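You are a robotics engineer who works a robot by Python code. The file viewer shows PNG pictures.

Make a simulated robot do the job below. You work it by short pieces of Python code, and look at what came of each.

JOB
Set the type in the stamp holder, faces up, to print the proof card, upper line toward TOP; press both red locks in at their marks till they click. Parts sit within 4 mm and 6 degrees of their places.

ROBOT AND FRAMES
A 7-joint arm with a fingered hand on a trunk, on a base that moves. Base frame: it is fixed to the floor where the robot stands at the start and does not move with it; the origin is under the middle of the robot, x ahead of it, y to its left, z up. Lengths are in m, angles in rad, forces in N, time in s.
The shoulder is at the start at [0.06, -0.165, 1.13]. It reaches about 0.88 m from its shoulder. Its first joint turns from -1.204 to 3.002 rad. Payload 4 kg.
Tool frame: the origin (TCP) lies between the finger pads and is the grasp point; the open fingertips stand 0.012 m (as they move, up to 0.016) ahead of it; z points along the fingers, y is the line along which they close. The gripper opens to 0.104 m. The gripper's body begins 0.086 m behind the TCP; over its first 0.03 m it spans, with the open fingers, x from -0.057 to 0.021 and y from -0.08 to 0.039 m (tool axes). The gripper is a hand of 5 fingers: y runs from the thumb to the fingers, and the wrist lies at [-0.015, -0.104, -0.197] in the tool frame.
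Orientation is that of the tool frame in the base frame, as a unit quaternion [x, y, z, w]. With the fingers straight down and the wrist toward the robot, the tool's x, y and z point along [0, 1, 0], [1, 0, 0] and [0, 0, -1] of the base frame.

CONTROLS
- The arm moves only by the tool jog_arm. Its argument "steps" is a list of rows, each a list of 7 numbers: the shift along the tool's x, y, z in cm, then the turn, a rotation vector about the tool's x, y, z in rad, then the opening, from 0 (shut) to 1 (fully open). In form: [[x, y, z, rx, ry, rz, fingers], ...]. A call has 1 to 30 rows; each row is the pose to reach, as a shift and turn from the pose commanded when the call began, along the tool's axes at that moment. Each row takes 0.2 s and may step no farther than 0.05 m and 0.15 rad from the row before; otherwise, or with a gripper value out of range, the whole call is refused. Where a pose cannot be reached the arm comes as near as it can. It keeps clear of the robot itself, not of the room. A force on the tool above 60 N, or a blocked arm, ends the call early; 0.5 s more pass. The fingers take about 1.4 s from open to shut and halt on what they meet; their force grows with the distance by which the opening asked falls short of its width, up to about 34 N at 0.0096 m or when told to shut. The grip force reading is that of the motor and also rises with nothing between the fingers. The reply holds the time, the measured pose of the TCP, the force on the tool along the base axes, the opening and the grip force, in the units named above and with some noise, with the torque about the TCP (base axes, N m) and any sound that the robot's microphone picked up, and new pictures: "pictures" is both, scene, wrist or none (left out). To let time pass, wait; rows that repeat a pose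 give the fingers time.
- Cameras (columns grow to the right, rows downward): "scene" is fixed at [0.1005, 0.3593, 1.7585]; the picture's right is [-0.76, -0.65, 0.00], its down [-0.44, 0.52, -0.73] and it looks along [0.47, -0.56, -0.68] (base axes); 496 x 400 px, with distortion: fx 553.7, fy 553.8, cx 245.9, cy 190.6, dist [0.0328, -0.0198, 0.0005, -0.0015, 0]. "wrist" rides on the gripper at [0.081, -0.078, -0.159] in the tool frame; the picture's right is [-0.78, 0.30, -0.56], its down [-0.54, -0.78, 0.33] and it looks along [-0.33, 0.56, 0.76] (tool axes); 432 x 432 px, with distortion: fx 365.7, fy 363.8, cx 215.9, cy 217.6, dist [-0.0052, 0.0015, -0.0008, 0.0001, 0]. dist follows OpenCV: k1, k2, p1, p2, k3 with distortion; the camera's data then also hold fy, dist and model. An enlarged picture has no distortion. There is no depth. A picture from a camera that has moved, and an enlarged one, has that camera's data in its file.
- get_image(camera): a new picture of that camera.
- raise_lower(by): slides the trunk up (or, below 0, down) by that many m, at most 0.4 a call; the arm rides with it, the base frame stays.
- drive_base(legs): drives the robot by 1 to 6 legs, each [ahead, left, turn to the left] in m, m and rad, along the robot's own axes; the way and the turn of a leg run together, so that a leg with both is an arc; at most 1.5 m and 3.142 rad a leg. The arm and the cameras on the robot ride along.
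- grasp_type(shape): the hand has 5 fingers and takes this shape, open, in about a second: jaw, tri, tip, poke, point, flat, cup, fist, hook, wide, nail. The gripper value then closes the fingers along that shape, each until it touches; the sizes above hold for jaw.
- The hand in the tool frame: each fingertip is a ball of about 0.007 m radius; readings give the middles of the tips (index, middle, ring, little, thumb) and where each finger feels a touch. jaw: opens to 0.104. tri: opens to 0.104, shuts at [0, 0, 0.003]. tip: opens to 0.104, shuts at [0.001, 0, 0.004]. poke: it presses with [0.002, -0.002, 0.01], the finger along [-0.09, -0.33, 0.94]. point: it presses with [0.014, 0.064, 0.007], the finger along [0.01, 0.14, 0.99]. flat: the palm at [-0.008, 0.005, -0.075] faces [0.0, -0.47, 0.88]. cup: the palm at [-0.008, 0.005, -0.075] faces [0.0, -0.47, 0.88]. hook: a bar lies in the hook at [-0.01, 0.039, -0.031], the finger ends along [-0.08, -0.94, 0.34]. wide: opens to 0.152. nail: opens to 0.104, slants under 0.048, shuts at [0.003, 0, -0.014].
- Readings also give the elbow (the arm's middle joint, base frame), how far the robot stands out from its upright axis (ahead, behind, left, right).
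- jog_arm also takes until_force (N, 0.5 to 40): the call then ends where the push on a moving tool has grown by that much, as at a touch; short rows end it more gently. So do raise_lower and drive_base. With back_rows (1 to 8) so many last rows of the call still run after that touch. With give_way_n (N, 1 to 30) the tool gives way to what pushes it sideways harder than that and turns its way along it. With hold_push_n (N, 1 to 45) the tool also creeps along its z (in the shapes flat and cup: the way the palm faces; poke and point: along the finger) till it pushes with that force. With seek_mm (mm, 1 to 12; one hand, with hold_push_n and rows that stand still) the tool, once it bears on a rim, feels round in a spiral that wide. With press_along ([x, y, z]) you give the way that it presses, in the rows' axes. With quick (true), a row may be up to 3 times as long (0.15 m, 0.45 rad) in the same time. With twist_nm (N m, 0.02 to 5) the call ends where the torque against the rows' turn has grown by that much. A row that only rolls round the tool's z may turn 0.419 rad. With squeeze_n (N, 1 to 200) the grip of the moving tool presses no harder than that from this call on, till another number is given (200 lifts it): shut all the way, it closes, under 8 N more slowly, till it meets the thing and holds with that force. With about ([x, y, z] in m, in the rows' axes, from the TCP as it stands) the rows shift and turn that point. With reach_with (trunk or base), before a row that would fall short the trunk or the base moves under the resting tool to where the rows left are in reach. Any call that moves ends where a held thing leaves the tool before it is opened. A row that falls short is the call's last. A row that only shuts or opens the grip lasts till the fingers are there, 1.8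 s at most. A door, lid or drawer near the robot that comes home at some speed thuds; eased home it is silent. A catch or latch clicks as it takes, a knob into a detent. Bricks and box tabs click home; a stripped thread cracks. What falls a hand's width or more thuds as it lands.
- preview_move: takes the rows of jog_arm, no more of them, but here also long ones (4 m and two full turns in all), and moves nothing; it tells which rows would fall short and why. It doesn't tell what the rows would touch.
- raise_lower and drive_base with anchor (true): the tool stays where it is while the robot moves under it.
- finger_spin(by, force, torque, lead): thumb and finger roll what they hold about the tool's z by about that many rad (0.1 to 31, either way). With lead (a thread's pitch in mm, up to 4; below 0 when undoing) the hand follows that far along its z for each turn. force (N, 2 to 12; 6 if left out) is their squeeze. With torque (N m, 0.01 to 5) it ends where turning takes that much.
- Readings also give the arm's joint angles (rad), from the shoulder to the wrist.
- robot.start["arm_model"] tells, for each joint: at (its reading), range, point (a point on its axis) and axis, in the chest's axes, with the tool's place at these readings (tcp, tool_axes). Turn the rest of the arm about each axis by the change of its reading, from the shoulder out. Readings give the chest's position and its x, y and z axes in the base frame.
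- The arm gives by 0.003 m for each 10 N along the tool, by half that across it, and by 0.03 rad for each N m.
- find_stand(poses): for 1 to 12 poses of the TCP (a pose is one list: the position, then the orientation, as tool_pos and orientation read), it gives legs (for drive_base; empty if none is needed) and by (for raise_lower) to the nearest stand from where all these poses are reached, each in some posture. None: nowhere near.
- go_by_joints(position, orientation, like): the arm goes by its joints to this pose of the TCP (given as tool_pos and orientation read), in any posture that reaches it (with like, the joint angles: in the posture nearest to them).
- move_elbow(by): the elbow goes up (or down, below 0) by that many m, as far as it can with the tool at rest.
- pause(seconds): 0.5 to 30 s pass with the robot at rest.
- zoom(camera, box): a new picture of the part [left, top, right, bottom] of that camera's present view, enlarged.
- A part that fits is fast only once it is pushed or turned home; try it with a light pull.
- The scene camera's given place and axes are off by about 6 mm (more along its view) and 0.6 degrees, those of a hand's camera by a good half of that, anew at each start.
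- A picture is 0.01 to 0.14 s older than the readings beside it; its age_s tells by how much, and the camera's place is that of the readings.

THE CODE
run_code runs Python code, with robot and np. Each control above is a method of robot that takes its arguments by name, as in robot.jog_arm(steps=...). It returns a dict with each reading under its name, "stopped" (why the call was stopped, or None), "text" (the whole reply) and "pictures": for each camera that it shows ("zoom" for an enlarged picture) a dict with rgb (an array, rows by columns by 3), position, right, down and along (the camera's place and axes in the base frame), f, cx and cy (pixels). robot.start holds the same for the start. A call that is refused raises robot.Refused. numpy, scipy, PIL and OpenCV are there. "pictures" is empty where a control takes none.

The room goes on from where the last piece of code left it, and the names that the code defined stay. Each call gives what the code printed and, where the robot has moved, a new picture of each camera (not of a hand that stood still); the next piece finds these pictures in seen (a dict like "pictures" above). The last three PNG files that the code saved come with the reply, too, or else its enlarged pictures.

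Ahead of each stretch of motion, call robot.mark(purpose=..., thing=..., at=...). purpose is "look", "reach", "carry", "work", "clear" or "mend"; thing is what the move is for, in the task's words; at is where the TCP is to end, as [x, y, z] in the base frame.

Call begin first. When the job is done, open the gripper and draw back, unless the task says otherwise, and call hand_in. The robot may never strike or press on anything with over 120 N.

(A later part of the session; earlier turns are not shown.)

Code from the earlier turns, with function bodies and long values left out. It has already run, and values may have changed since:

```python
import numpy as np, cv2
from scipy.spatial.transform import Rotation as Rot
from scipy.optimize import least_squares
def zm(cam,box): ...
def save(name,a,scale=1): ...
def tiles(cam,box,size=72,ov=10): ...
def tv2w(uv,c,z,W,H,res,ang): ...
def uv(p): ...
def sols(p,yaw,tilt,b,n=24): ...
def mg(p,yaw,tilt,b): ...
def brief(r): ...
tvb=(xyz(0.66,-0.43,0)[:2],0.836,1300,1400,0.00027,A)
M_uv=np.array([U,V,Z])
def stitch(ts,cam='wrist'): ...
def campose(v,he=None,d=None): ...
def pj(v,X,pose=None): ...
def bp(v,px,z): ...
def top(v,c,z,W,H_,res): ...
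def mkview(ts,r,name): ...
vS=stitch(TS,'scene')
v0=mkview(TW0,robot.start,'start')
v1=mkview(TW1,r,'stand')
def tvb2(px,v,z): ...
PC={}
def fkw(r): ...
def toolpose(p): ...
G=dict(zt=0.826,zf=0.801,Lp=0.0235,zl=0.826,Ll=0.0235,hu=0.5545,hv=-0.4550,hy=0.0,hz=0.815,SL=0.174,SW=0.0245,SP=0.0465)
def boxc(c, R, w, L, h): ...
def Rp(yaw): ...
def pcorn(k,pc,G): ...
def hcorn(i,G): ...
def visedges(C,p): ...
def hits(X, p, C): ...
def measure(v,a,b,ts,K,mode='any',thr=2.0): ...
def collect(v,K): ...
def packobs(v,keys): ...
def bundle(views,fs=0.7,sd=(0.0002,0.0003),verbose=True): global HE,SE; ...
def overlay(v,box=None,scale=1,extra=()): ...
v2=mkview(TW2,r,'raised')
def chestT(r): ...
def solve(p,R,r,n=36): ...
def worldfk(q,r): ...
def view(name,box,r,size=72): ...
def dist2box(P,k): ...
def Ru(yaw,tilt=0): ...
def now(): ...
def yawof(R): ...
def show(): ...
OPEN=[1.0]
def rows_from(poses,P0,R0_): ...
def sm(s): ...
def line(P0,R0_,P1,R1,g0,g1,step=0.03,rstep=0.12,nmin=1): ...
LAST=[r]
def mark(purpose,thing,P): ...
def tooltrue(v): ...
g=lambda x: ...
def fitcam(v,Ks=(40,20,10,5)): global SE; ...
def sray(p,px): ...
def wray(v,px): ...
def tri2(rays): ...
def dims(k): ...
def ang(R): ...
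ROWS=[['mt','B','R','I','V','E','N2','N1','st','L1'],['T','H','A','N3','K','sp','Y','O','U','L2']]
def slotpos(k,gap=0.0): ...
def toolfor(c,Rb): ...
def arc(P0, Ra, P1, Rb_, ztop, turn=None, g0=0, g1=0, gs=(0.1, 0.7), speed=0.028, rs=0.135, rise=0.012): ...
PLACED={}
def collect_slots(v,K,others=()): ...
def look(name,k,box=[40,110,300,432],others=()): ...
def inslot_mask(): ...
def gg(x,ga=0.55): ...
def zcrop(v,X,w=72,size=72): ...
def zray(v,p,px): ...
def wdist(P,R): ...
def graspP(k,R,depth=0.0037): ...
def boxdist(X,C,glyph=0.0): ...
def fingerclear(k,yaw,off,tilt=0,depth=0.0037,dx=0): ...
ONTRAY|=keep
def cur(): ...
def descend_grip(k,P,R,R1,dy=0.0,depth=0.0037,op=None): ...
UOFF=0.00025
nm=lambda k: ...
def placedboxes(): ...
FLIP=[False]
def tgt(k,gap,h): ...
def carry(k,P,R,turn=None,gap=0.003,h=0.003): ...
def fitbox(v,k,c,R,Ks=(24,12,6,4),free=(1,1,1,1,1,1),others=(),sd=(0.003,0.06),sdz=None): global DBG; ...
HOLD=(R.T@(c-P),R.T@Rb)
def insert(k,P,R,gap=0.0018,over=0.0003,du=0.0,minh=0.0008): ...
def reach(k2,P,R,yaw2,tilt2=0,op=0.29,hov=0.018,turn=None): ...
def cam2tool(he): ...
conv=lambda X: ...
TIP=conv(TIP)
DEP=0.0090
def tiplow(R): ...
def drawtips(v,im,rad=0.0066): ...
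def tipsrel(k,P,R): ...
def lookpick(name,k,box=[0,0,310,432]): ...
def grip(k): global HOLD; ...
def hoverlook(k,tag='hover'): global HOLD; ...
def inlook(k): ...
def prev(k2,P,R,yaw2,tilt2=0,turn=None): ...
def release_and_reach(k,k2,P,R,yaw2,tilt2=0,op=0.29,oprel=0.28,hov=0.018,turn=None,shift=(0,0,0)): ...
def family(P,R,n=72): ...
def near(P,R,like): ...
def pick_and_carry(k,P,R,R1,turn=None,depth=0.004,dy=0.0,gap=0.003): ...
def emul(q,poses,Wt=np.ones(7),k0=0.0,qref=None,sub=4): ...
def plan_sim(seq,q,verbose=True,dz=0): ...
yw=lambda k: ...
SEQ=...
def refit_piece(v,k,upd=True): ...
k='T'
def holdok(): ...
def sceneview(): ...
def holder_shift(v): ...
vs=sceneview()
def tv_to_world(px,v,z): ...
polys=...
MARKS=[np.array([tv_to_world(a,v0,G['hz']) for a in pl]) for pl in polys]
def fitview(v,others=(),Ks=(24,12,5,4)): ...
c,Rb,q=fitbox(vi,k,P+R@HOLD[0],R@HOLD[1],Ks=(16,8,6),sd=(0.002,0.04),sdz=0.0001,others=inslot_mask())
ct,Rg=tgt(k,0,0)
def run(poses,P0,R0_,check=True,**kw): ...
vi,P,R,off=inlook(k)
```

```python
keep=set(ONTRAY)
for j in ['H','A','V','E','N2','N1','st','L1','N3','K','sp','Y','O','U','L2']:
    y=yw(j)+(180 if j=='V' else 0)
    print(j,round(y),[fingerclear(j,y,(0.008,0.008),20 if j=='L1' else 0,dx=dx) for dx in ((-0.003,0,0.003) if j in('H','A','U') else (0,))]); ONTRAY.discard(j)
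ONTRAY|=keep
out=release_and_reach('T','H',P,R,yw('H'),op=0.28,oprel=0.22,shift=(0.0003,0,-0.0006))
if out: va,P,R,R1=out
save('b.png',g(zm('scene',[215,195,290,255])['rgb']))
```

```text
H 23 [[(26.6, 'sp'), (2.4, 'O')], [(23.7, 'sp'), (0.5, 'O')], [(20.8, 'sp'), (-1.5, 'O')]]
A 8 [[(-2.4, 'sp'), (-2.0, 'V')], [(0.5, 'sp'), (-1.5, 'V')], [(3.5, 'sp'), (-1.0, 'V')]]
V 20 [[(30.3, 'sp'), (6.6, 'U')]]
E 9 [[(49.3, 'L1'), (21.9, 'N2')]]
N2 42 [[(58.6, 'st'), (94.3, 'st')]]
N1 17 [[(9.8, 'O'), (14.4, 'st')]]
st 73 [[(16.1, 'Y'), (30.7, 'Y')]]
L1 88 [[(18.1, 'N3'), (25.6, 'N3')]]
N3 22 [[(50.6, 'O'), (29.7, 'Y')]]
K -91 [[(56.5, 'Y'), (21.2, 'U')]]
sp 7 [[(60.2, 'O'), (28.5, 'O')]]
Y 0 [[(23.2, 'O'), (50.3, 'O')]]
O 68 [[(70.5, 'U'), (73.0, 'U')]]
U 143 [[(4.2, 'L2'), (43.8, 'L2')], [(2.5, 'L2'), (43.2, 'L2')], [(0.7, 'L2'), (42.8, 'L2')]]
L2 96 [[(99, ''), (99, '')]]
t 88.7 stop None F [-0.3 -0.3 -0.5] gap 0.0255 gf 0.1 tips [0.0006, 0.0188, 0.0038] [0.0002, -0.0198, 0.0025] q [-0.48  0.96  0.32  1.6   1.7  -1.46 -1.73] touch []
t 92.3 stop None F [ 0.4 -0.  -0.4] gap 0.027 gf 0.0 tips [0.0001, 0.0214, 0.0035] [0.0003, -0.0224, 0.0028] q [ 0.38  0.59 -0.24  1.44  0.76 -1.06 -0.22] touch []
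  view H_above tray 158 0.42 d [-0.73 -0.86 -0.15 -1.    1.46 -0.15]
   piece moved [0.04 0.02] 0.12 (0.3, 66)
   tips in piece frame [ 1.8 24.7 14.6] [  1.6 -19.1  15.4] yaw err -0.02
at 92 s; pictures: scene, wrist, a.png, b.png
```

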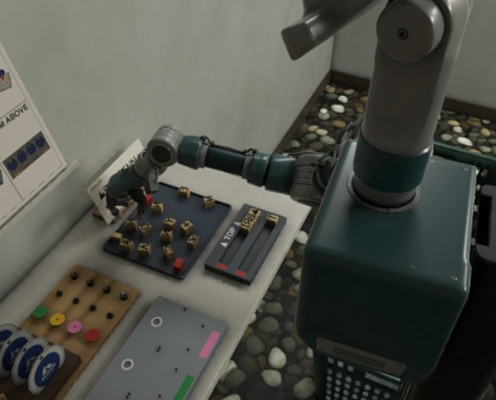

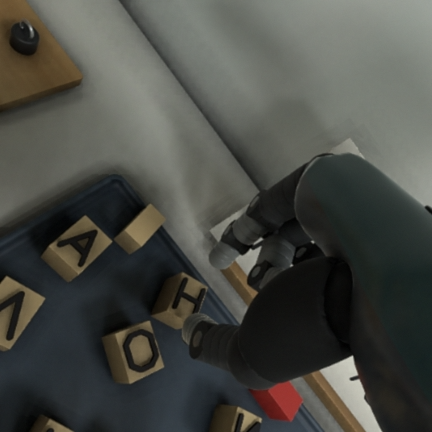

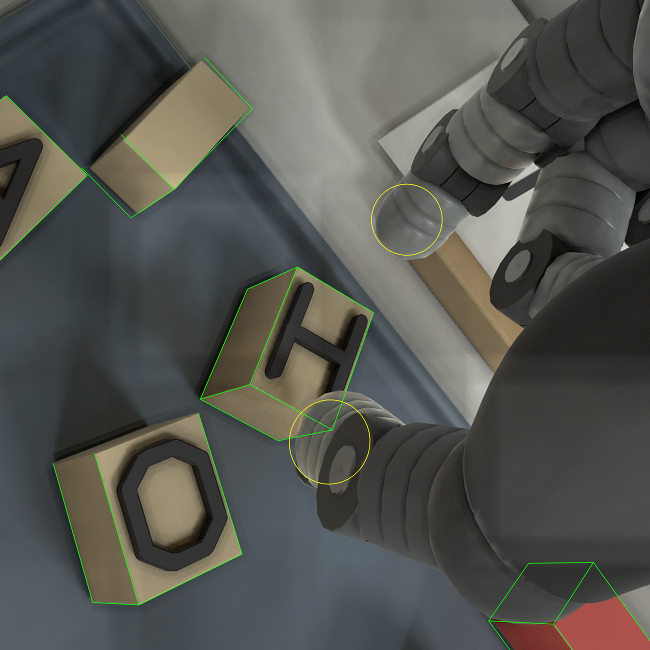

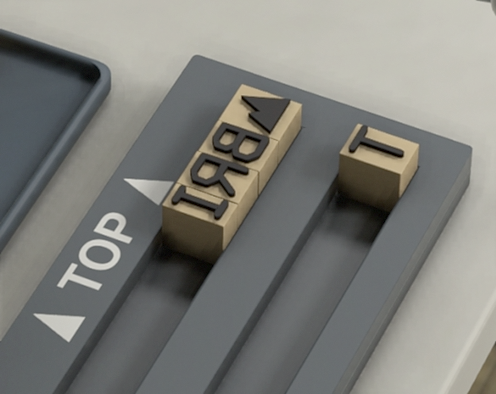

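```python
def descend_grip(k,P,R,R1,dy=0.0,depth=0.0037,op=None,dx=0.0):
    op=OPEN[0] if op is None else op
    P1=graspP(k,R1,depth)+R1[:,1]*dy+R1[:,0]*dx; Pm=P1.copy(); Pm[2]=P1[2]+min(0.011,0.7*(P[2]-P1[2]))
    ps=[(Pm,R1,op)]+line(Pm,R1,P1,R1,op,op,step=0.004)
    return run(ps,P,R,until_force=4)
def grip(k,back=0.0):
    global HOLD
    r=robot.jog_arm(steps=[[0,float(back*100),0,0,0,0,0.0]]+([[0,float(back*100),0,0,0,0,0.0]] if back else []),squeeze_n=7); OPEN[0]=0; LAST[0]=r
    print('grip gap',r['finger_gap'],r['gripper_force'],'F',r.get('mean force'),'tips',r['fingertips'][0],r['fingertips'][4],'touch',r.get('touch'))
    ONTRAY.discard(k); v=view(k+'_held',[0,0,310,432],r); fitview(v,placedboxes()); P,R=tooltrue(v); ot=[pcorn(j,PC[j],G) for j in ONTRAY]
    c,Rb,q=fitbox(v,k,np.array([*PC[k][:2],G['zl'] if k[0]=='L' else G['zt']]),Rp(PC[k][2]),Ks=(40,24,12,6),free=(1,1,0,0,0,1),others=ot)
    c,Rb,q=fitbox(v,k,c,Rb,Ks=(8,6),sd=(0.002,0.02),sdz=0.0001,others=ot)
    HOLD=(R.T@(c-P),R.T@Rb); print('  piece',c*1000,ang(Rb),q,'was',PC[k][:2]*1000,round(np.degrees(PC[k][2]),1),'top rel. pinch',(HOLD[0]-TIP)*1000)
    save('g.png',g(drawtips(v,overlay(v,None,1,[boxc(c,Rb,*dims(k))]))[1250:2150,750:1650]),0.5)
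    ST.update(v=v,P=P,R=R); return v,P,R
ST={}
def holdok():
    t=LAST[0].get('touch'); d=(HOLD[0]-TIP)*1000
    ok=bool(t and t[0] and t[4]) and 0.016<LAST[0]['finger_gap']<0.026 and abs(d[0])<4 and -6.5<d[2]<-2.2
    if not ok: print('HOLD doubtful',d,t)
    return ok
def pick_and_carry(k,P,R,R1,turn=None,depth=0.0038,dy=0.0,dx=0.0,gap=0.003,op=None):
    r=descend_grip(k,P,R,R1,depth=depth,dy=dy,dx=dx,op=op)
    if not r or r['stopped']: return None
    v,P,R=grip(k)
    if not holdok(): return None
    return carry(k,P,R,turn=turn,gap=gap)
k='H'
out=pick_and_carry(k,P,R,R1,dy=0.0008,dx=-0.002)
if out: vh,P,R=out
```

```text
t 93.7 stop None F [-0.7  0.3 -0.8] gap 0.027 gf 0.1 tips [0.0001, 0.0214, 0.0035] [0.0003, -0.0224, 0.0028] q [ 0.36  0.58 -0.24  1.4   0.76 -1.02 -0.24] touch []
grip gap 0.0194 7.2 F [0.25, -0.08, 0.21] tips [0.0006, 0.0147, 0.0039] [0.0006, -0.0193, 0.0035] touch [[0.0016, 0.0108, 0.0036], None, None, None, [0.0009, -0.0127, 0.0026]]
  view H_held tray 112 0.44 d [ 0.52  0.1   0.67 -0.23  1.72  1.11]
  piece [ 805.962 -378.176  825.485] [25.01  0.01 -0.56] (0.51, 36) was [ 806.057 -378.62 ] 23.1 top rel. pinch [ 2.228  0.155 -4.3  ]
t 99.1 stop None F [-0.8  0.2  0.2] gap 0.0194 gf 6.7 tips [0.0006, 0.0147, 0.0039] [0.0006, -0.0193, 0.0035] q [-0.8   0.56  0.52  2.15  0.68 -0.88  0.09] touch [[0.0007, 0.0112, 0.0047], [-0.0001, -0.0132, 0.0024]]
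  view H_hover tray 151 0.34 slot 103 0.15 marks 26 0.15 d [-0.75 -0.18 -0.1  -0.21  0.59 -0.68]
  piece-target [-1.79  3.13 11.59] yaw,lean [-1.38 -0.   -0.49] (0.64, 48) top rel. pinch [ 1.971  0.116 -4.311]
at 99 s; pictures: scene, wrist, g.png, a.png
```

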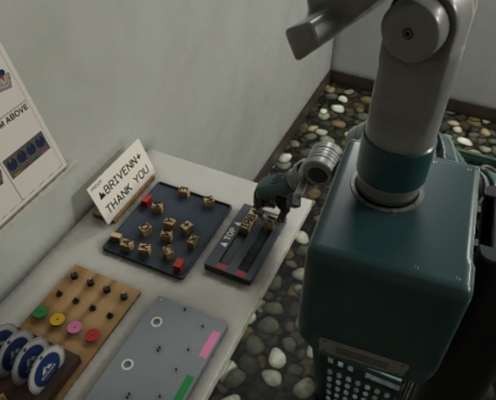

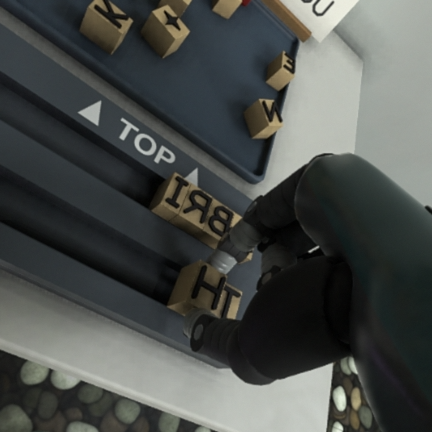

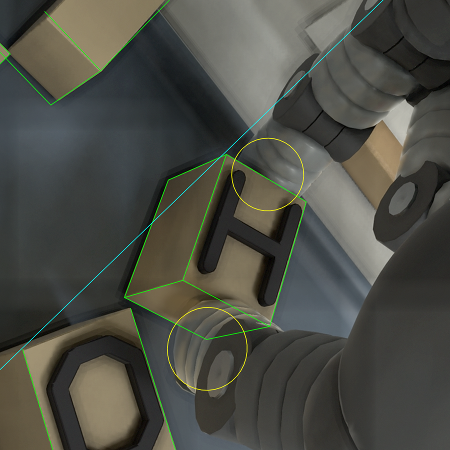

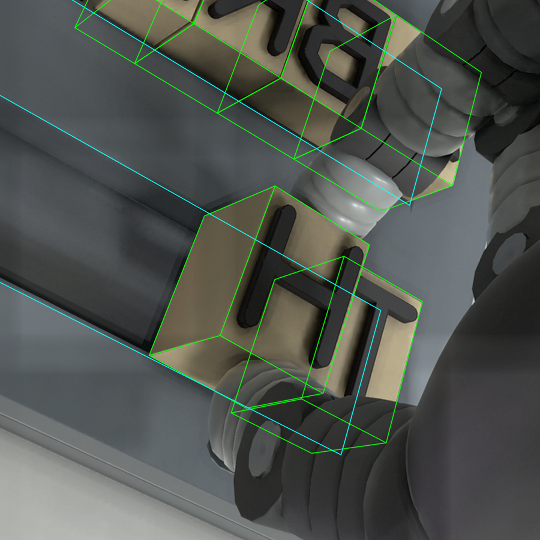

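```python
def insert(k,P,R,gap=0.0018,over=0.0004,du=0.0,minh=0.0008):
    c0=P+R@HOLD[0]; ct,Rg=tgt(k,0,0); Pf,R1=toolfor(ct,Rg)
    h=max(minh,G['hz']+0.0006+tiplow(R1)-Pf[2]); hn=c0[2]-ct[2]
    pts=[tgt(k,gap,max(DEP+0.0018,hn-0.0008)),tgt(k,gap,DEP-0.0005),tgt(k,gap,DEP-0.003),tgt(k,gap*0.8,(DEP-0.003+h)/2),tgt(k,gap*0.3,h+0.0003),tgt(k,-over,h)]
    ps=[(toolfor(c+[du,0,0],Rg)[0],R1,0) for c,Rg in pts]; print('  release height',round(h*1000,1))
    r=run(ps,P,R,until_force=3)
    return inlook(k)
vi,P,R,off=insert(k,P,R)
```

```text
release height 1.7
t 100.5 stop stopped in row 4: the force on the tool changed by as much as was asked; the commanded pose now lies on the row's line, as far along as the tool got F [-0.3 -0.  -0.9] gap 0.0196 gf 6.9 tips [0.0006, 0.0147, 0.0039] [0.0006, -0.0193, 0.0035] q [-0.8   0.56  0.5   2.14  0.68 -0.86  0.06] touch [[0.0002, 0.0106, 0.0029], [0.0008, -0.014, 0.0032]]
  view H_in tray 153 0.34 slot 105 0.16 marks 26 0.18 d [-0.52  0.37 -0.22  0.46  0.81  1.24]
  piece-target [0.75 1.55 7.55] yaw,lean [-0.5   0.95  0.27] (0.4, 37) top rel. pinch [ 1.918 -0.024 -4.304]
at 100 s; pictures: scene, wrist, a.png
```

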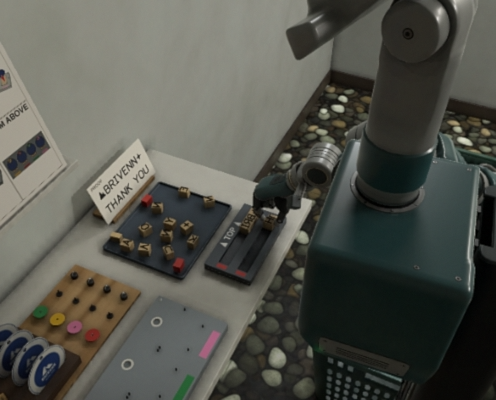

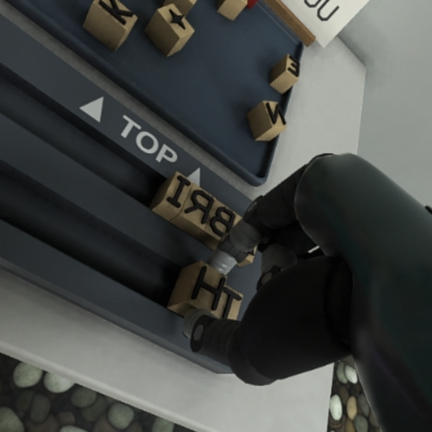

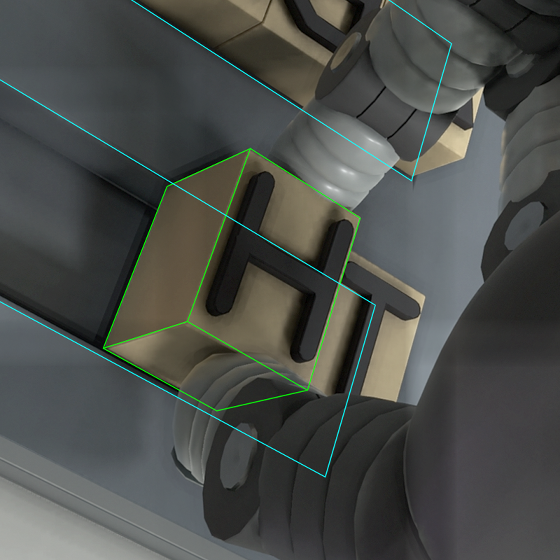

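```python
def finish(k,P,R,off,over=0.0004,minh=0.0008,fu=0.8):
    ct,Rg=tgt(k,0,0); Pf,R1=toolfor(ct,Rg); h=max(minh,G['hz']+0.0006+tiplow(R)-Pf[2])
    d=np.array([-off[0]*fu,-off[1]-over,h-off[2]])
    n=max(1,int(np.ceil(abs(d[2])/0.0025)))
    ps=[(P+d*np.array([min(1,s*2),s*s,s]),R,0) for s in np.arange(1,n+1)/n]
    r=run(ps,P,R,until_force=3.5); return inlook(k)
vi,P,R,off=finish(k,P,R,off)
```

```text
t 101.4 stop None F [-0.2  0.1  0.3] gap 0.0196 gf 7.4 tips [0.0006, 0.0147, 0.0039] [0.0006, -0.0193, 0.0035] q [-0.8   0.56  0.49  2.12  0.68 -0.85  0.06] touch [[0.0011, 0.0105, 0.0037], [-0.0007, -0.0144, 0.003]]
  view H_in tray 127 0.37 slot 106 0.19 marks 26 0.17 d [-0.79 -0.37  0.33 -0.12  1.33  0.38]
  piece-target [-0.06  1.23  1.85] yaw,lean [-0.17 -0.55  0.66] (0.87, 20) top rel. pinch [ 2.191 -0.208 -4.316]
at 101 s; pictures: scene, wrist, a.png
```

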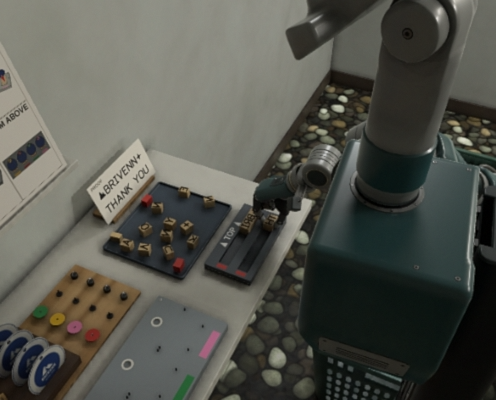

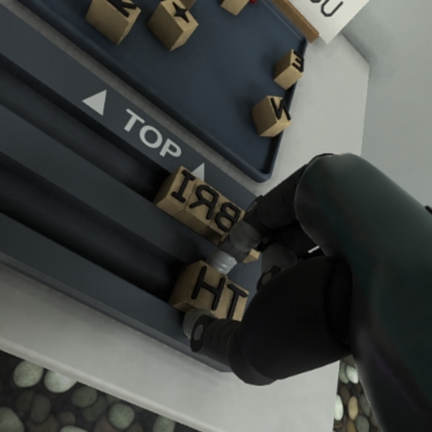

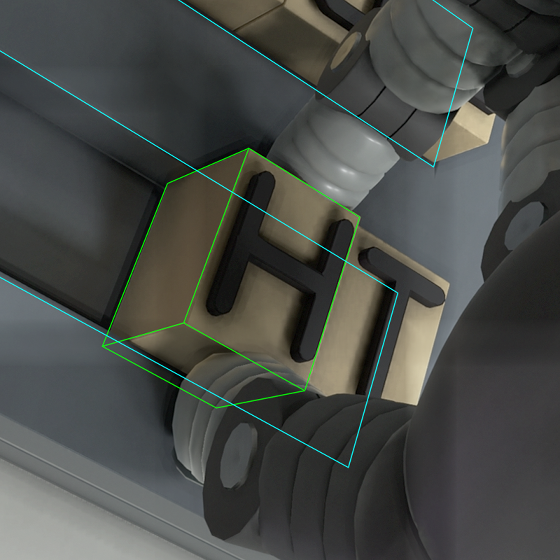

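```python
def release_and_reach(k,k2,P,R,yaw2,tilt2=0,op=0.29,oprel=0.27,hov=0.018,turn=None,off=None,shift=(0,0,0)):
    Ps=P.copy(); ps=[]
    if off is not None and off[1]>0.0004: Ps=P+[0,-off[1]-0.0003,0]; run([(Ps,R,0)],P,R,check=False); P=Ps
    PLACED[k]=(slotpos(k)[0]+[UOFF,0,0],slotpos(k)[1])
    mark('clear',nm(k),P+[0,0,0.02]); Ps=P+np.array(shift)
    r=run([(Ps,R,oprel)],P,R,check=False)
    return reach(k2,Ps,R,yaw2,tilt2,op,hov,turn)
out=release_and_reach('H','V',P,R,yw('V')+180,op=0.27,oprel=0.255,off=off)
if out: va,P,R,R1=out
save('b.png',g(zm('scene',[215,195,290,255])['rgb']))
```

```text
t 102.6 stop None F [ 0.2  2.8 -0.5] gap 0.0183 gf 7.3 tips [-0.0001, 0.0159, 0.0049] [0.0011, -0.0178, 0.0023] q [-0.81  0.56  0.5   2.12  0.69 -0.84  0.05] touch [[0.0, 0.011, 0.0041], [0.001, -0.0139, 0.0027]]
t 104.2 stop None F [0.5 0.3 0.8] gap 0.0279 gf 0.1 tips [-0.0003, 0.0212, 0.0042] [0.0012, -0.0198, 0.0031] q [-0.8   0.56  0.5   2.12  0.69 -0.84  0.05] touch []
t 108.1 stop None F [-0.3 -0.3 -0.2] gap 0.0289 gf 0.1 tips [0.0006, 0.0212, 0.0041] [0.0, -0.0215, 0.003] q [ 0.16  0.56 -0.23  1.78  0.55 -1.13  0.06] touch []
  view V_above tray 148 0.36 d [ 1.37  1.08 -0.24 -0.97  0.37  1.55]
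   piece moved [ 0.01 -0.02] 0.05 (0.35, 72)
   tips in piece frame [  2.3 -21.4  14.1] [ 1.7 21.3 15.3] yaw err -0.04
at 108 s; pictures: scene, wrist, a.png, b.png
```

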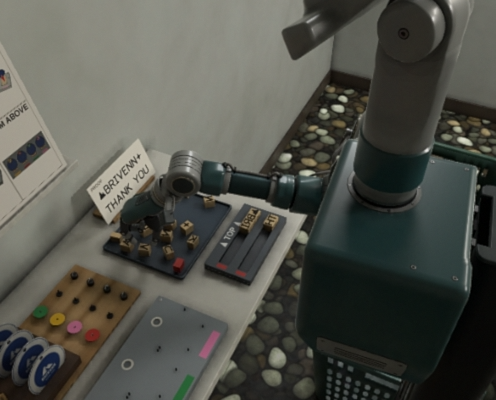

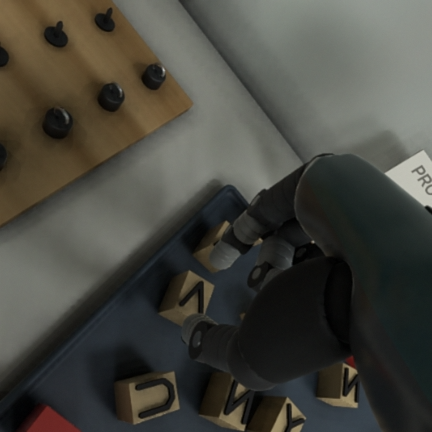

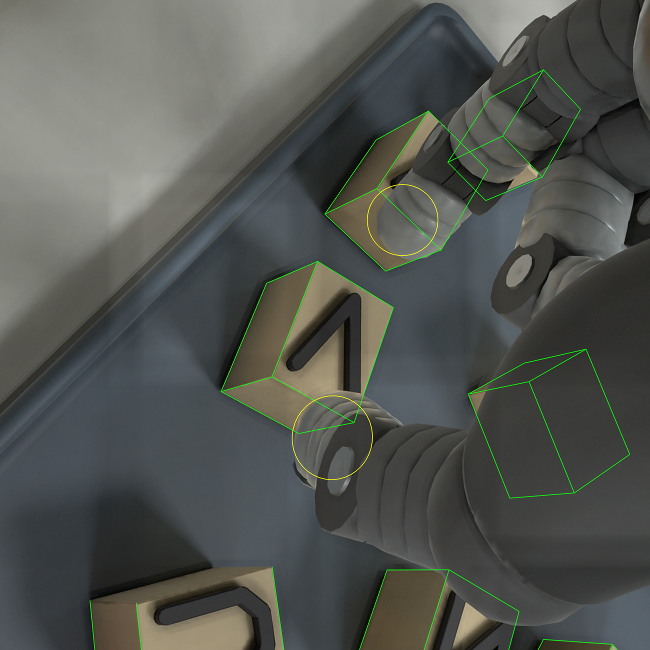

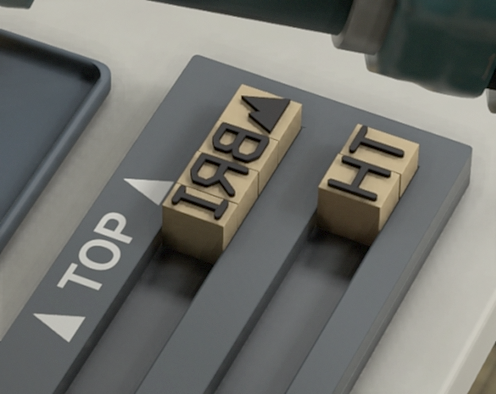

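```python
k='V'
r=descend_grip(k,P,R,R1,depth=0.0036,dy=-0.0023,dx=0.0012)
P,R=show()
if r and not r['stopped']:
    vg,P,R=grip(k); print(holdok())
    refit_piece(vg,'A',False)
    FLIP[0]=False
    ct,Rg=tgt(k,0.003,DEP+0.003); P1,R1=toolfor(ct,Rg); print(yawof(R1),P1)
    ps=arc(P,R,P1,R1,P[2]+0.034,turn=(yawof(R1)-yawof(R))%360); print(len(ps),robot.preview_move(steps=rows_from(ps,P,R))['text'][:300]); print(np.array(emul(LAST[0]['joint angles'],ps))[[10,15,20,-1]])
```

```text
t 109.4 stop None F [ 0.2  0.8 -0.4] gap 0.0289 gf 0.0 tips [0.0006, 0.0212, 0.0041] [0.0, -0.0215, 0.003] q [ 0.14  0.55 -0.24  1.74  0.55 -1.08  0.04] touch []
  now [ 734.98 -329.11  826.55] yaw 19.72 z [-0.3 -1.7]
grip gap 0.0208 6.6 F [0.03, 0.07, 0.16] tips [0.0007, 0.0162, 0.0049] [-0.0004, -0.0182, 0.0037] touch [[0.0008, 0.011, 0.0039], None, None, None, [0.0001, -0.013, 0.0024]]
  view V_held tray 95 0.35 d [-0.11 -0.05  0.02  0.83  0.87 -0.41]
  piece [ 734.346 -327.474  825.444] [-158.83   -0.17   -1.07] (0.49, 58) was [ 735.879 -327.323] -160.3 top rel. pinch [ 0.727  0.857 -3.645]
True
A moved [ 0.13 -0.09] 0.42 (0.6, 37)
178.81147963620398 [ 0.56  -0.461  0.842]
25 every row is in reach
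fingertips at the last pose, as now bent (base frame): [[0.646, -0.303, 0.837], [0.662, -0.29, 0.893], [0.661, -0.273, 0.901], [0.66, -0.263, 0.908], [0.678, -0.294, 0.839]]
[[ 0.212  0.864 -0.275  1.602  1.478 -1.338 -1.224]
 [ 0.327  0.906 -0.406  1.507  1.57  -1.685 -1.807]
 [ 0.386  0.962 -0.567  1.57   1.476 -1.923 -2.318]
 [ 0.375  0.991 -0.667  1.625  1.35  -1.95  -2.597]]
at 111 s; pictures: scene, wrist, g.png
```

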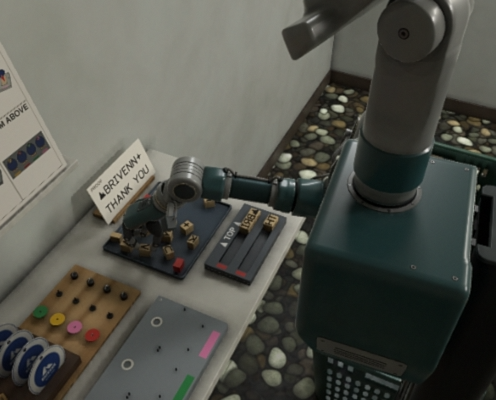

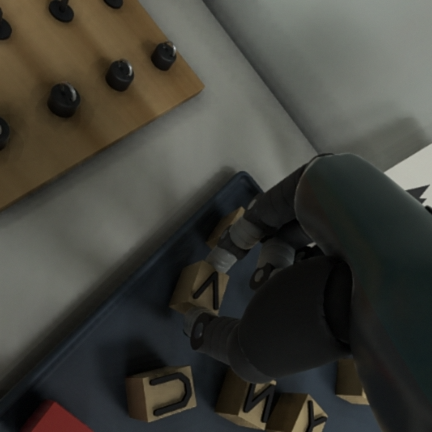

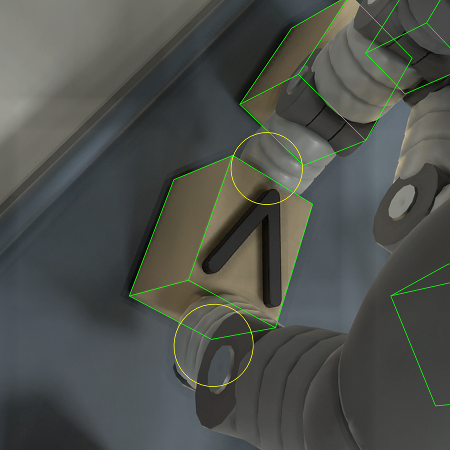

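```python
def hoverlook(k,tag='hover'):
    global HOLD
    v=view(k+'_'+tag,[0,0,310,432],LAST[0]); P,R=tooltrue(v); held=boxc(P+R@HOLD[0],R@HOLD[1],*dims(k))
    fitview(v,[held]+placedboxes()); P,R=tooltrue(v)
    c,Rb,q=fitbox(v,k,P+R@HOLD[0],R@HOLD[1],Ks=(16,8,6,6),sd=(0.002,0.04),sdz=0.0001,others=inslot_mask()+placedboxes())
    HOLD=(R.T@(c-P),R.T@Rb); ct,Rg=tgt(k,0,0)
    print('  piece-target',((c-ct)*1000).round(2),'yaw,lean',ang(Rb)-ang(Rg),q,'top rel. pinch',(HOLD[0]-TIP)*1000)
    save('a.png',g(overlay(v,None,1,[boxc(c,Rb,*dims(k))])[1300:2150,750:1650]),0.6)
    return v,P,R
out=carry(k,P,R,turn=(178.8-yawof(R))%360,gap=0.004)
if out: vh,P,R=out
```

```text
t 116.0 stop None F [-0.4  0.   0. ] gap 0.0193 gf 7.1 tips [0.0, 0.0156, 0.0044] [-0.0004, -0.0182, 0.0037] q [ 0.53  1.07 -0.91  1.64  1.47 -1.84 -2.57] touch [[0.0002, 0.0124, 0.0046], [-0.0004, -0.0117, 0.0028]]
  view V_hover slot 41 0.20 marks 30 0.22 d [-0.75  0.71 -0.8   0.26 -0.14 -0.06]
  piece-target [ 0.38  3.92 11.67] yaw,lean [-2.31 -1.7  -1.66] (0.22, 50) top rel. pinch [ 0.671  1.029 -3.642]
at 116 s; pictures: scene, wrist, a.png
```

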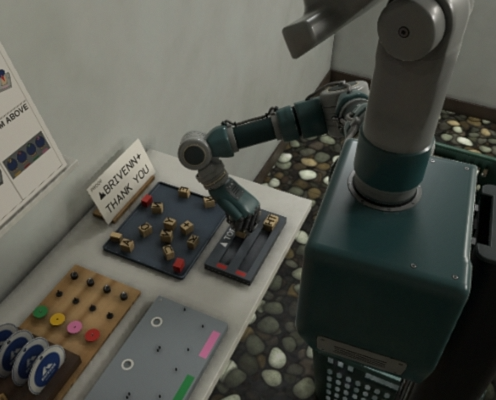

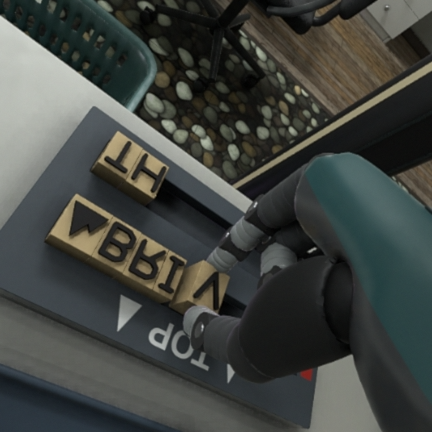

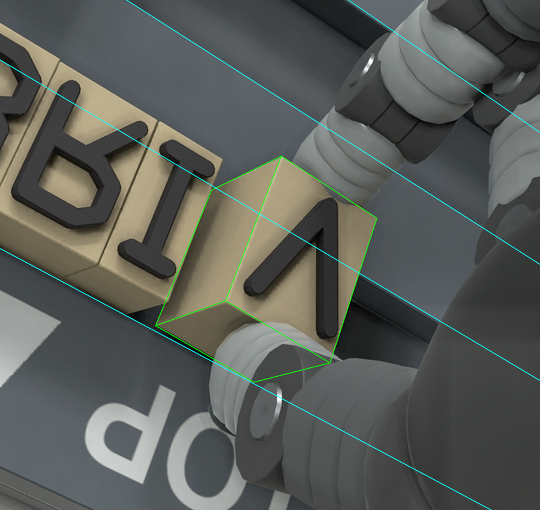

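```python
def checkplaced(v,ks,held=None):
    for j in ks:
        ot=inslot_mask()+[boxc(*PLACED[a],*dims(a)) for a in PLACED if a!=j]+([held] if held is not None else [])
        c,Rb,q=fitbox(v,j,*PLACED[j],Ks=(12,8,5),free=(1,1,0,0,0,1),others=ot); print('   ',j,((c-PLACED[j][0])*1000)[:2].round(2),round(ang(Rb)[0]-np.degrees(G['hy']),2),q)
checkplaced(vh,['mt','B','R','I','T','H'],boxc(P+R@HOLD[0],R@HOLD[1],*dims(k)))
print('other side'); checkplaced(vi,['B','R','I'])
save('a.png',g(overlay(vh,(200,700,1500,2300),0.55,placedboxes())))
```

```text
mt [-0.42 -0.01] 0.56 (0.91, 20)
    B [-0.36 -0.01] 0.88 (0.78, 24)
    R [-0.08 -0.  ] 0.71 (0.81, 19)
    I [-0.13  0.63] 0.06 (0.19, 37)
    T [-0.5 -0. ] 0.14 (0.53, 24)
    H [-0.19  0.38] 0.65 (0.63, 33)
other side
    B [-0.1 -0. ] 0.12 (0.08, 17)
    R [0.13 0.  ] 0.36 (0.32, 27)
    I [0.02 0.52] -0.19 (0.55, 50)
at 116 s; pictures: a.png
```

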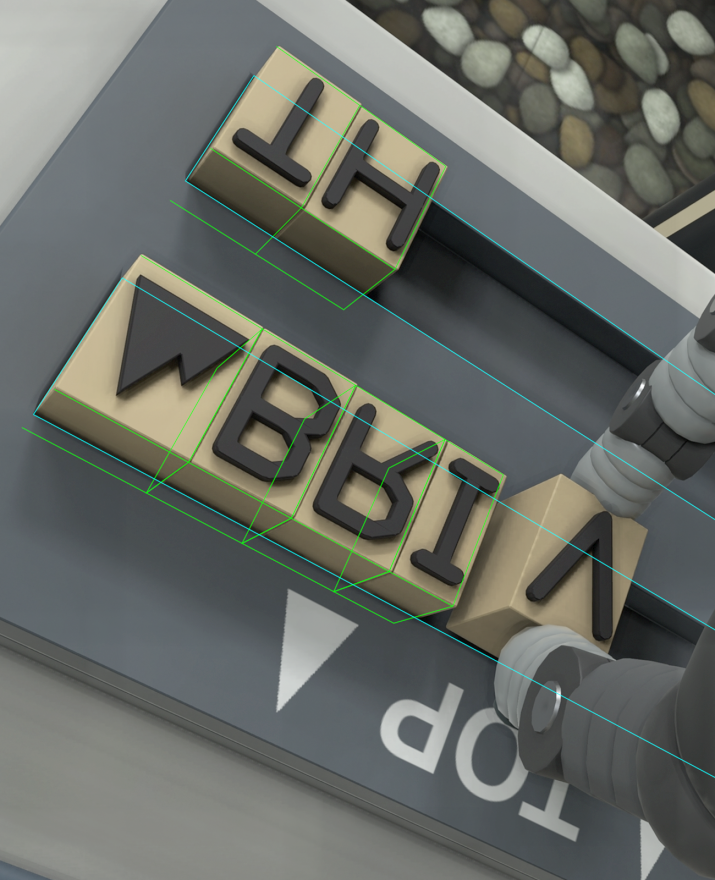

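```python
WADD=0.00012
def slotpos(k,gap=0.0):
    i=0 if k in ROWS[0] else 1; j=ROWS[i].index(k); s=sum(PC[a][3]+WADD for a in ROWS[i][:j])+(PC[k][3]+WADD)/2+gap
    R=Rp(G['hy']); c=np.array([G['hu'],G['hv'],G['hz']-DEP+dims(k)[2]])+R[:,1]*G['SP']*(0.5-i)+R[:,0]*(G['SL']/2-s)
    return c,R
for k_ in PLACED: PLACED[k_]=(slotpos(k_)[0]+[UOFF,0,0],slotpos(k_)[1])
def inlook(k):
    v=view(k+'_in',[0,0,310,432],LAST[0]); P,R=tooltrue(v); held=boxc(P+R@HOLD[0],R@HOLD[1],*dims(k))
    fitview(v,[held]+placedboxes()); P,R=tooltrue(v)
    c,Rb,q=fitbox(v,k,P+R@HOLD[0],R@HOLD[1],Ks=(16,8,6),sd=(0.0007,0.02),sdz=0.0001,others=inslot_mask()+placedboxes()); ct,Rg=tgt(k,0,0)
    print('  piece-target',((c-ct)*1000).round(2),'yaw,lean',ang(Rb)-ang(Rg),q,'top rel. pinch',(R.T@(c-P)-TIP)*1000)
    save('a.png',g(overlay(v,None,1,[boxc(c,Rb,*dims(k))])[1350:2150,850:1650]),0.6)
    return v,P,R,c-ct
vi,P,R,off=insert(k,P,R,du=-0.0001)
```

```text
release height 1.0
t 117.6 stop None F [0.2 1.3 0.4] gap 0.0201 gf 7.0 tips [0.0, 0.0156, 0.0044] [0.0001, -0.0179, 0.0021] q [ 0.6   1.05 -1.02  1.6   1.45 -1.84 -2.59] touch [[0.0003, 0.0114, 0.0038], [-0.0001, -0.0123, 0.002]]
  view V_in slot 46 0.21 marks 20 0.25 d [-1.3   0.17 -0.22 -0.42 -0.13  0.02]
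  piece-target [-0.49 -0.08  0.83] yaw,lean [ 0.3  -0.94 -0.1 ] (0.25, 15) top rel. pinch [ 0.037  1.409 -3.649]
at 118 s; pictures: scene, wrist, a.png
```

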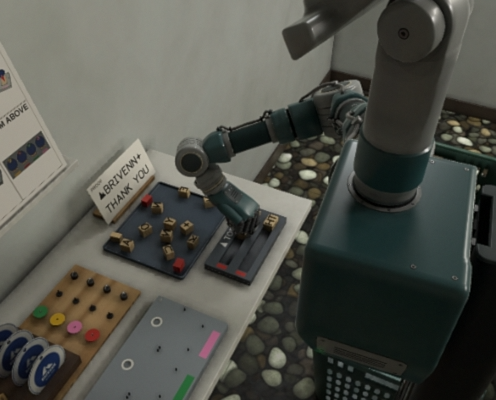

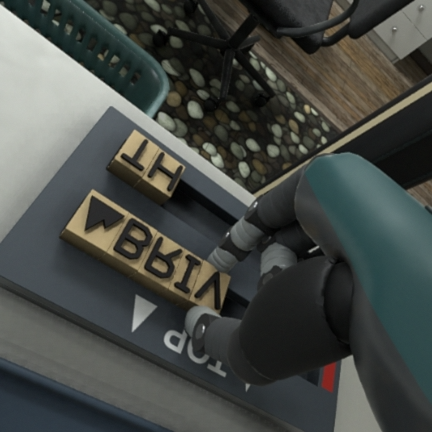

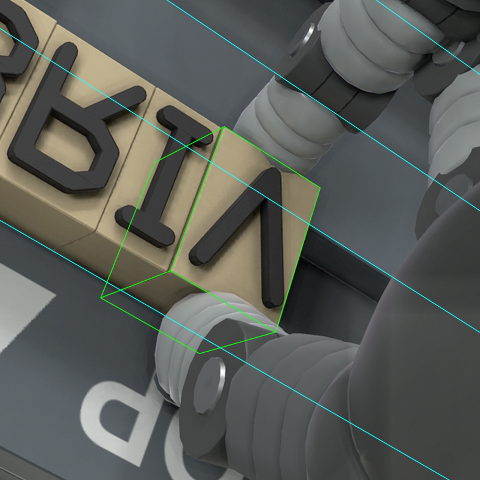

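```python
for j in ('E','A'):
    R1=Ru(yw(j)); ps=arc(P,R,graspP(j,R1)+[0,0,0.018],R1,0.858,turn=yw(j)-yawof(R)%360); Q=emul(LAST[0]['joint angles'],ps); print(j,np.array(Q)[[5,10,15,20,-1]],worldfk(Q[-1],LAST[0])[2][3])
    YW=[yw(j)]; plan_sim([s for s in SEQ if s[0]==j]+[s for s in SEQ if s[0] in ('E','N2','N1','st','L1') and s[0]!=j]+[s for s in SEQ if s[0]=='A' and j!='A']+SEQ[9:],Q[-1])
save('a.png',np.zeros((8,8,3),np.uint8))
```

```text
E [[ 0.607  1.085 -0.897  1.444  1.675 -1.77  -2.317]
 [ 0.54   1.118 -0.779  1.298  1.865 -1.525 -1.954]
 [ 0.423  1.19  -0.699  1.319  1.974 -1.134 -1.511]
 [ 0.381  1.262 -0.747  1.438  1.807 -0.676 -0.814]
 [ 0.439  1.219 -0.83   1.481  1.126 -0.557  0.215]] [ 0.362 -0.623  1.165]
E pick [ 0.43  1.19 -0.84  1.44  1.12 -0.53  0.2 ] el [ 0.36 -0.62  1.16] | put [-0.08  1.5  -0.86  2.16 -0.02 -0.7   1.62] el [ 0.31 -0.65  1.24] err 0 0 minmarg j 4 0.3
N2 pick [ 0.16  1.27 -0.61  1.46  1.88 -0.63 -0.96] el [ 0.33 -0.63  1.17] | put [-0.12  1.45 -0.8   2.18  0.   -0.76  1.56] el [ 0.3  -0.65  1.22] err 0 0 minmarg j 4 0.27
N1 pick [ 0.38  1.09 -0.85  1.77  0.69 -0.7   0.56] el [ 0.37 -0.6   1.12] | put [-0.14  1.39 -0.76  2.2   0.03 -0.82  1.49] el [ 0.3  -0.65  1.2 ] err 0 0 minmarg j 4 0.25
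st pick [ 0.47  1.11 -0.82  1.44  1.84 -0.94 -1.28] el [ 0.38 -0.6   1.14] | put [-0.1   1.33 -0.78  2.22  0.03 -0.88  1.45] el [ 0.3  -0.64  1.18] err 0 0 minmarg j 4 0.23
L1 pick [ 0.76  0.85 -0.86  0.87  1.91 -1.08 -2.  ] el [ 0.46 -0.54  1.12] | put [-0.04  1.01 -0.79  2.25 -0.12 -1.41  1.09] el [ 0.3  -0.6   1.08] err 0 0 minmarg j 4 0.19
A pick [ 0.45  0.75 -0.71  1.61  0.49 -0.97  0.61] el [ 0.41 -0.53  1.05] | put [-0.4   1.7  -0.78  2.15 -0.44 -0.61  2.12] el [ 0.32 -0.65  1.3 ] err 0 0 minmarg j 4 0.19
N3 pick [-1.15  2.31  0.13  1.63 -0.86 -0.16  2.92] el [ 0.51 -0.55  1.35] | put [-1.13  2.05 -0.27  2.18 -0.58 -0.86  2.58] el [ 0.44 -0.61  1.32] err 59 0 minmarg j 1 0.0
K pick [-1.14  2.5   0.29  1.83  1.55 -0.98  2.59] el [ 0.54 -0.49  1.38] | put [-1.03  1.12  0.2   2.21  0.13 -0.66  1.09] el [ 0.18 -0.63  1.19] err 76 0 minmarg j 1 0.01
sp pick [ 0.49  0.67 -0.64  1.47  0.52 -0.96  0.48] el [ 0.43 -0.5   1.04] | put [-0.97  1.14  0.12  2.24  0.08 -0.7   1.16] el [ 0.19 -0.64  1.18] err 0 0 minmarg j 1 0.01
Y pick [ 0.17  0.95 -0.5   1.75  0.52 -0.9   0.68] el [ 0.34 -0.58  1.08] | put [-0.89  1.28 -0.05  2.26 -0.05 -0.76  1.39] el [ 0.23 -0.65  1.2 ] err 0 0 minmarg j 1 0.07
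O pick [-1.08  2.33  0.19  1.65  0.22  0.34  1.19] el [ 0.5  -0.54  1.37] | put [-0.76  1.26 -0.19  2.29 -0.05 -0.82  1.38] el [ 0.24 -0.64  1.19] err 97 0 minmarg j 1 0.0
U pick [-1.15  2.37  0.32  1.68 -0.46  0.84  0.7 ] el [ 0.52 -0.53  1.36] | put [-0.74  0.98 -0.08  2.31  0.06 -0.89  1.02] el [ 0.18 -0.61  1.12] err 94 0 minmarg j 1 0.0
L2 pick [ 0.45  0.93 -0.76  1.59  1.62 -1.17 -1.33] el [ 0.4  -0.57  1.09] | put [-0.64  1.06 -0.25  2.32 -0.02 -0.94  1.17] el [ 0.21 -0.62  1.13] err 0 0 minmarg j 4 0.11
A [[ 0.62   1.033 -0.899  1.482  1.665 -1.766 -2.227]
 [ 0.56   1.023 -0.785  1.429  1.789 -1.467 -1.749]
 [ 0.481  1.043 -0.735  1.536  1.704 -1.039 -1.137]
 [ 0.477  0.99  -0.768  1.67   1.117 -0.788 -0.127]
 [ 0.462  0.765 -0.702  1.653  0.513 -1.01   0.61 ]] [ 0.413 -0.53   1.057]
code27:43: RuntimeWarning: invalid value encountered in divide
  e=min(0.25,0.02/Lh); vel=np.clip(np.minimum(sh/e,(1-sh)/e),0,1); fr=np.cumsum(vel); fr/=fr[-1]
Traceback (most recent call last):
  File "code75", line 4, in <module>
    YW=[yw(j)]; plan_sim([s for s in SEQ if s[0]==j]+[s for s in SEQ if s[0] in ('E','N2','N1','st','L1') and s[0]!=j]+[s for s in SEQ if s[0]=='A' and j!='A']+SEQ[9:],Q[-1])
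                ~~~~~~~~^^^^^^^^^^^^^^^^^^^^^^^^^^^^^^^^^^^^^^^^^^^^^^^^^^^^^^^^^^^^^^^^^^^^^^^^^^^^^^^^^^^^^^^^^^^^^^^^^^^^^^^^^^^^^^^^^^^^^^^^^^^^^^^^^^^^^^^^^^^^^^^^^^^^^^
  File "code56", line 5, in plan_sim
    R1=Ru(yaw,tilt); P1=graspP(k,R1)-[0,0,dz]; Q1=emul(q,arc(P_,R_,P1,R1,0.86-dz,turn=None if abs(yaw-YW[0])<170 else yaw-YW[0]),sub=2); q=Q1[-1]; P_,R_,ps=worldfk(q,LAST[0]); e1=np.linalg.norm(P_-P1); el1=ps[3]; qa=q
                                                         ~~~^^^^^^^^^^^^^^^^^^^^^^^^^^^^^^^^^^^^^^^^^^^^^^^^^^^^^^^^^^^^^^^^^^^^
  File "code27", line 49, in arc
    n=int(np.ceil(cost[-1])); out=[]
ValueError: cannot convert float NaN to integer
at 118 s; pictures: none, as the robot has not moved
```

```python
PLACED['V']=(slotpos('V')[0]+[UOFF,0,0],slotpos('V')[1])
mark('clear',nm('V'),P+[0,0,0.02]); r=run([(P,R,0.27)],P,R,check=False)
k='E'; R1=Ru(yw(k)); P1=graspP(k,R1); mark('reach',nm(k),P1)
r=run(arc(P,R,P1+[0,0,0.024],R1,0.860,g0=0.27,g1=0.31,turn=yw(k)-yawof(R)%360),P,R); print(r['elbow'])
for dz in (0.08,0.12,0.15):
    Pq,Rq,ps=worldfk(np.array(r['joint angles']),r); Qs=solve(Pq,M_uv.T@Rq,r,144); Qs=Qs[(Qs[:,5]<0)&(Qs[:,2]<0.8)&(Qs[:,1]<1.5)]
    q=Qs[np.argmin([abs(worldfk(a,r)[2][3][2]-(ps[3][2]-dz)) for a in Qs])]
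    print('dz',dz); YW=[yw(k)]; plan_sim([s for s in SEQ if s[0] in ('E','N2','N1','st','L1')]+[s for s in SEQ if s[0]=='A']+SEQ[9:],q) if dz==0.15 else None
save('b.png',g(zm('scene',[215,195,290,255])['rgb']))
```

```text
t 118.9 stop None F [-0.6  0.7  1. ] gap 0.0279 gf 0.1 tips [-0.0002, 0.022, 0.0043] [-0.0015, -0.0206, 0.0024] q [ 0.6   1.05 -1.02  1.6   1.45 -1.84 -2.59] touch []
t 124.6 stop None F [0.  0.1 0. ] gap 0.0285 gf 0.0 tips [0.0, 0.0235, 0.0035] [0.0002, -0.0243, 0.0036] q [ 0.44  1.24 -0.84  1.51  1.12 -0.56  0.24] touch []
[0.5111, -0.5113, 1.1705]
dz 0.08
dz 0.12
dz 0.15
E pick [ 0.11  0.66  0.12  1.43  0.81 -1.02 -0.28] el [ 0.33 -0.52  1.02] | put [-0.55  0.42  0.33  2.15  0.48 -1.04  0.08] el [ 0.14 -0.47  1.01] err 0 0 minmarg j 4 0.3
N2 pick [-0.06  0.86  0.09  1.45  1.37 -1.07 -0.93] el [ 0.3  -0.57  1.06] | put [-0.55  0.46  0.27  2.18  0.42 -1.03  0.17] el [ 0.14 -0.48  1.01] err 0 0 minmarg j 4 0.28
N1 pick [ 0.02  0.57 -0.06  1.76  0.61 -1.07 -0.05] el [ 0.31 -0.5   0.99] | put [-0.54  0.45  0.21  2.2   0.36 -1.05  0.23] el [ 0.14 -0.48  1.01] err 0 0 minmarg j 4 0.25
st pick [ 0.21  0.85 -0.25  1.43  1.48 -1.25 -1.25] el [ 0.35 -0.56  1.06] | put [-0.54  0.49  0.13  2.22  0.29 -1.05  0.33] el [ 0.15 -0.49  1.01] err 0 0 minmarg j 4 0.23
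L1 pick [ 0.63  0.71 -0.4   0.86  1.53 -1.26 -1.98] el [ 0.45 -0.52  1.08] | put [-0.43  0.36 -0.11  2.24 -0.26 -1.26  0.33] el [ 0.16 -0.44  0.98] err 0 0 minmarg j 4 0.2
A pick [ 0.23  0.31 -0.11  1.61  0.29 -1.16  0.08] el [ 0.37 -0.41  0.97] | put [-0.71  0.41  0.51  2.14  0.67 -0.95 -0.09] el [ 0.09 -0.48  1.03] err 0 0 minmarg j 4 0.2
N3 pick [ 0.25  0.62 -0.05  1.39  0.85 -1.04 -0.4 ] el [ 0.37 -0.51  1.02] | put [-0.72  0.42  0.46  2.18  0.61 -0.94 -0.01] el [ 0.09 -0.48  1.04] err 0 0 minmarg j 4 0.27
K pick [ 0.15 -0.22  0.23  1.76 -0.9  -1.7   1.27] el [ 0.33 -0.24  0.95] | put [-0.72  0.4   0.42  2.21  0.55 -0.96  0.03] el [ 0.09 -0.47  1.03] err 0 0 minmarg j 2 0.18
sp pick [ 0.34  0.34 -0.14  1.46  0.32 -1.12  0.08] el [ 0.4  -0.41  0.98] | put [-0.72  0.4   0.37  2.23  0.49 -0.96  0.09] el [ 0.09 -0.47  1.03] err 0 0 minmarg j 4 0.21
Y pick [ 0.03  0.48  0.04  1.74  0.4  -1.13  0.14] el [ 0.31 -0.47  0.98] | put [-0.71  0.4   0.32  2.26  0.43 -0.97  0.13] el [ 0.09 -0.47  1.03] err 0 0 minmarg j 4 0.19
O pick [ 0.48  0.66 -0.35  1.2   1.32 -1.25 -1.16] el [ 0.42 -0.51  1.05] | put [-0.72  0.45  0.24  2.28  0.34 -0.96  0.26] el [ 0.09 -0.49  1.04] err 0 0 minmarg j 4 0.17
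U pick [ 0.7   0.63 -0.76  1.14  1.43 -1.81 -2.11] el [ 0.48 -0.49  1.07] | put [-0.71  0.5   0.16  2.3   0.25 -0.97  0.38] el [ 0.1  -0.5   1.04] err 0 0 minmarg j 4 0.14
L2 pick [ 0.34  0.83 -0.55  1.58  1.5  -1.3  -1.33] el [ 0.38 -0.55  1.06] | put [-0.7   0.55  0.07  2.32  0.17 -0.98  0.5 ] el [ 0.11 -0.51  1.04] err 0 0 minmarg j 4 0.12
at 125 s; pictures: scene, wrist, b.png
```

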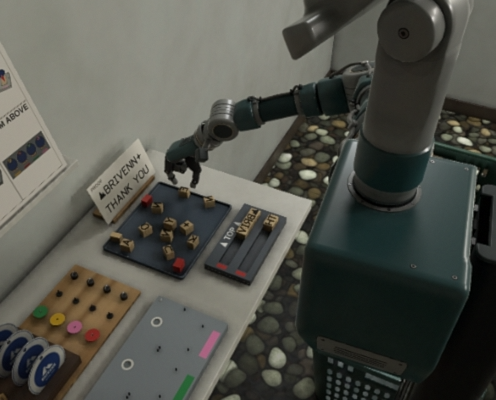

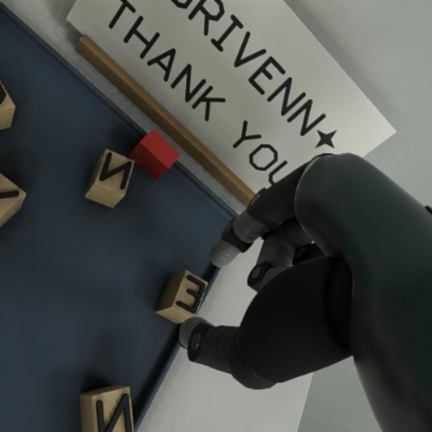

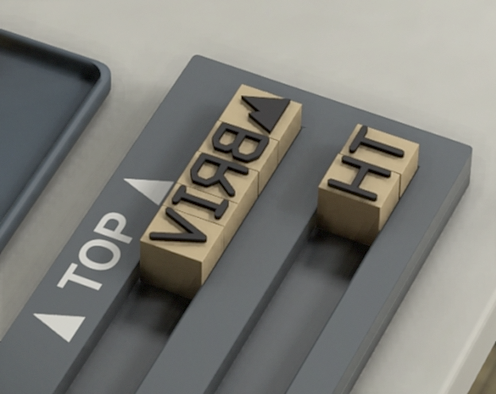

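```python
r=robot.move_elbow(by=-0.12); LAST[0]=r; print(r['stopped'],r['elbow'],r['joint angles'])
va,P,R=lookpick('E_above',k)
out=pick_and_carry(k,P,R,R1,dy=0.0005)
if out: vh,P,R=out
```

```text
None [0.4638, -0.4601, 1.0522] [0.089, 0.838, -0.024, 1.506, 0.909, -0.958, -0.117]
  view E_above tray 130 0.42 d [-0.59  1.42 -0.24  0.31 -0.94  2.24]
   piece moved [ 0.04 -0.01] 0.0 (0.41, 84)
   tips in piece frame [-0.  21.7 19.4] [ -0.2 -26.1  19.5] yaw err 0.09
t 127.8 stop None F [ 0.3 -0.2 -0.1] gap 0.0285 gf 0.1 tips [0.0, 0.0235, 0.0035] [0.0002, -0.0243, 0.0036] q [ 0.11  0.8  -0.06  1.44  0.89 -0.91 -0.15] touch []
grip gap 0.0191 7.1 F [0.12, -0.09, -0.01] tips [-0.0006, 0.0158, 0.0038] [0.0004, -0.0174, 0.0036] touch [[0.0005, 0.0115, 0.0034], None, None, None, [0.0002, -0.013, 0.0033]]
  view E_held tray 113 0.56 d [ 0.46 -0.05  1.1   0.29 -0.99  0.69]
  piece [ 755.858 -528.639  825.49 ] [10.58  2.16 -0.97] (0.2, 51) was [ 751.393 -529.125] 8.9 top rel. pinch [ 0.242  1.289 -3.151]
t 132.6 stop None F [ 0.4  0.9 -0.8] gap 0.0177 gf 7.2 tips [-0.0006, 0.0158, 0.0038] [0.0004, -0.0174, 0.0036] q [-0.62  0.57  0.26  2.21  0.37 -0.97  0.33] touch [[-0.0002, 0.0126, 0.0038], [0.0001, -0.0118, 0.003]]
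  view E_hover tray 298 0.43 slot 112 0.27 marks 55 0.42 d [-0.37  0.19 -0.32 -0.14  0.01 -0.59]
  piece-target [-0.98  3.58 10.42] yaw,lean [-0.17 -0.85  0.26] (0.44, 39) top rel. pinch [ 0.465  1.248 -3.161]
at 133 s; pictures: scene, wrist, g.png, a.png
```

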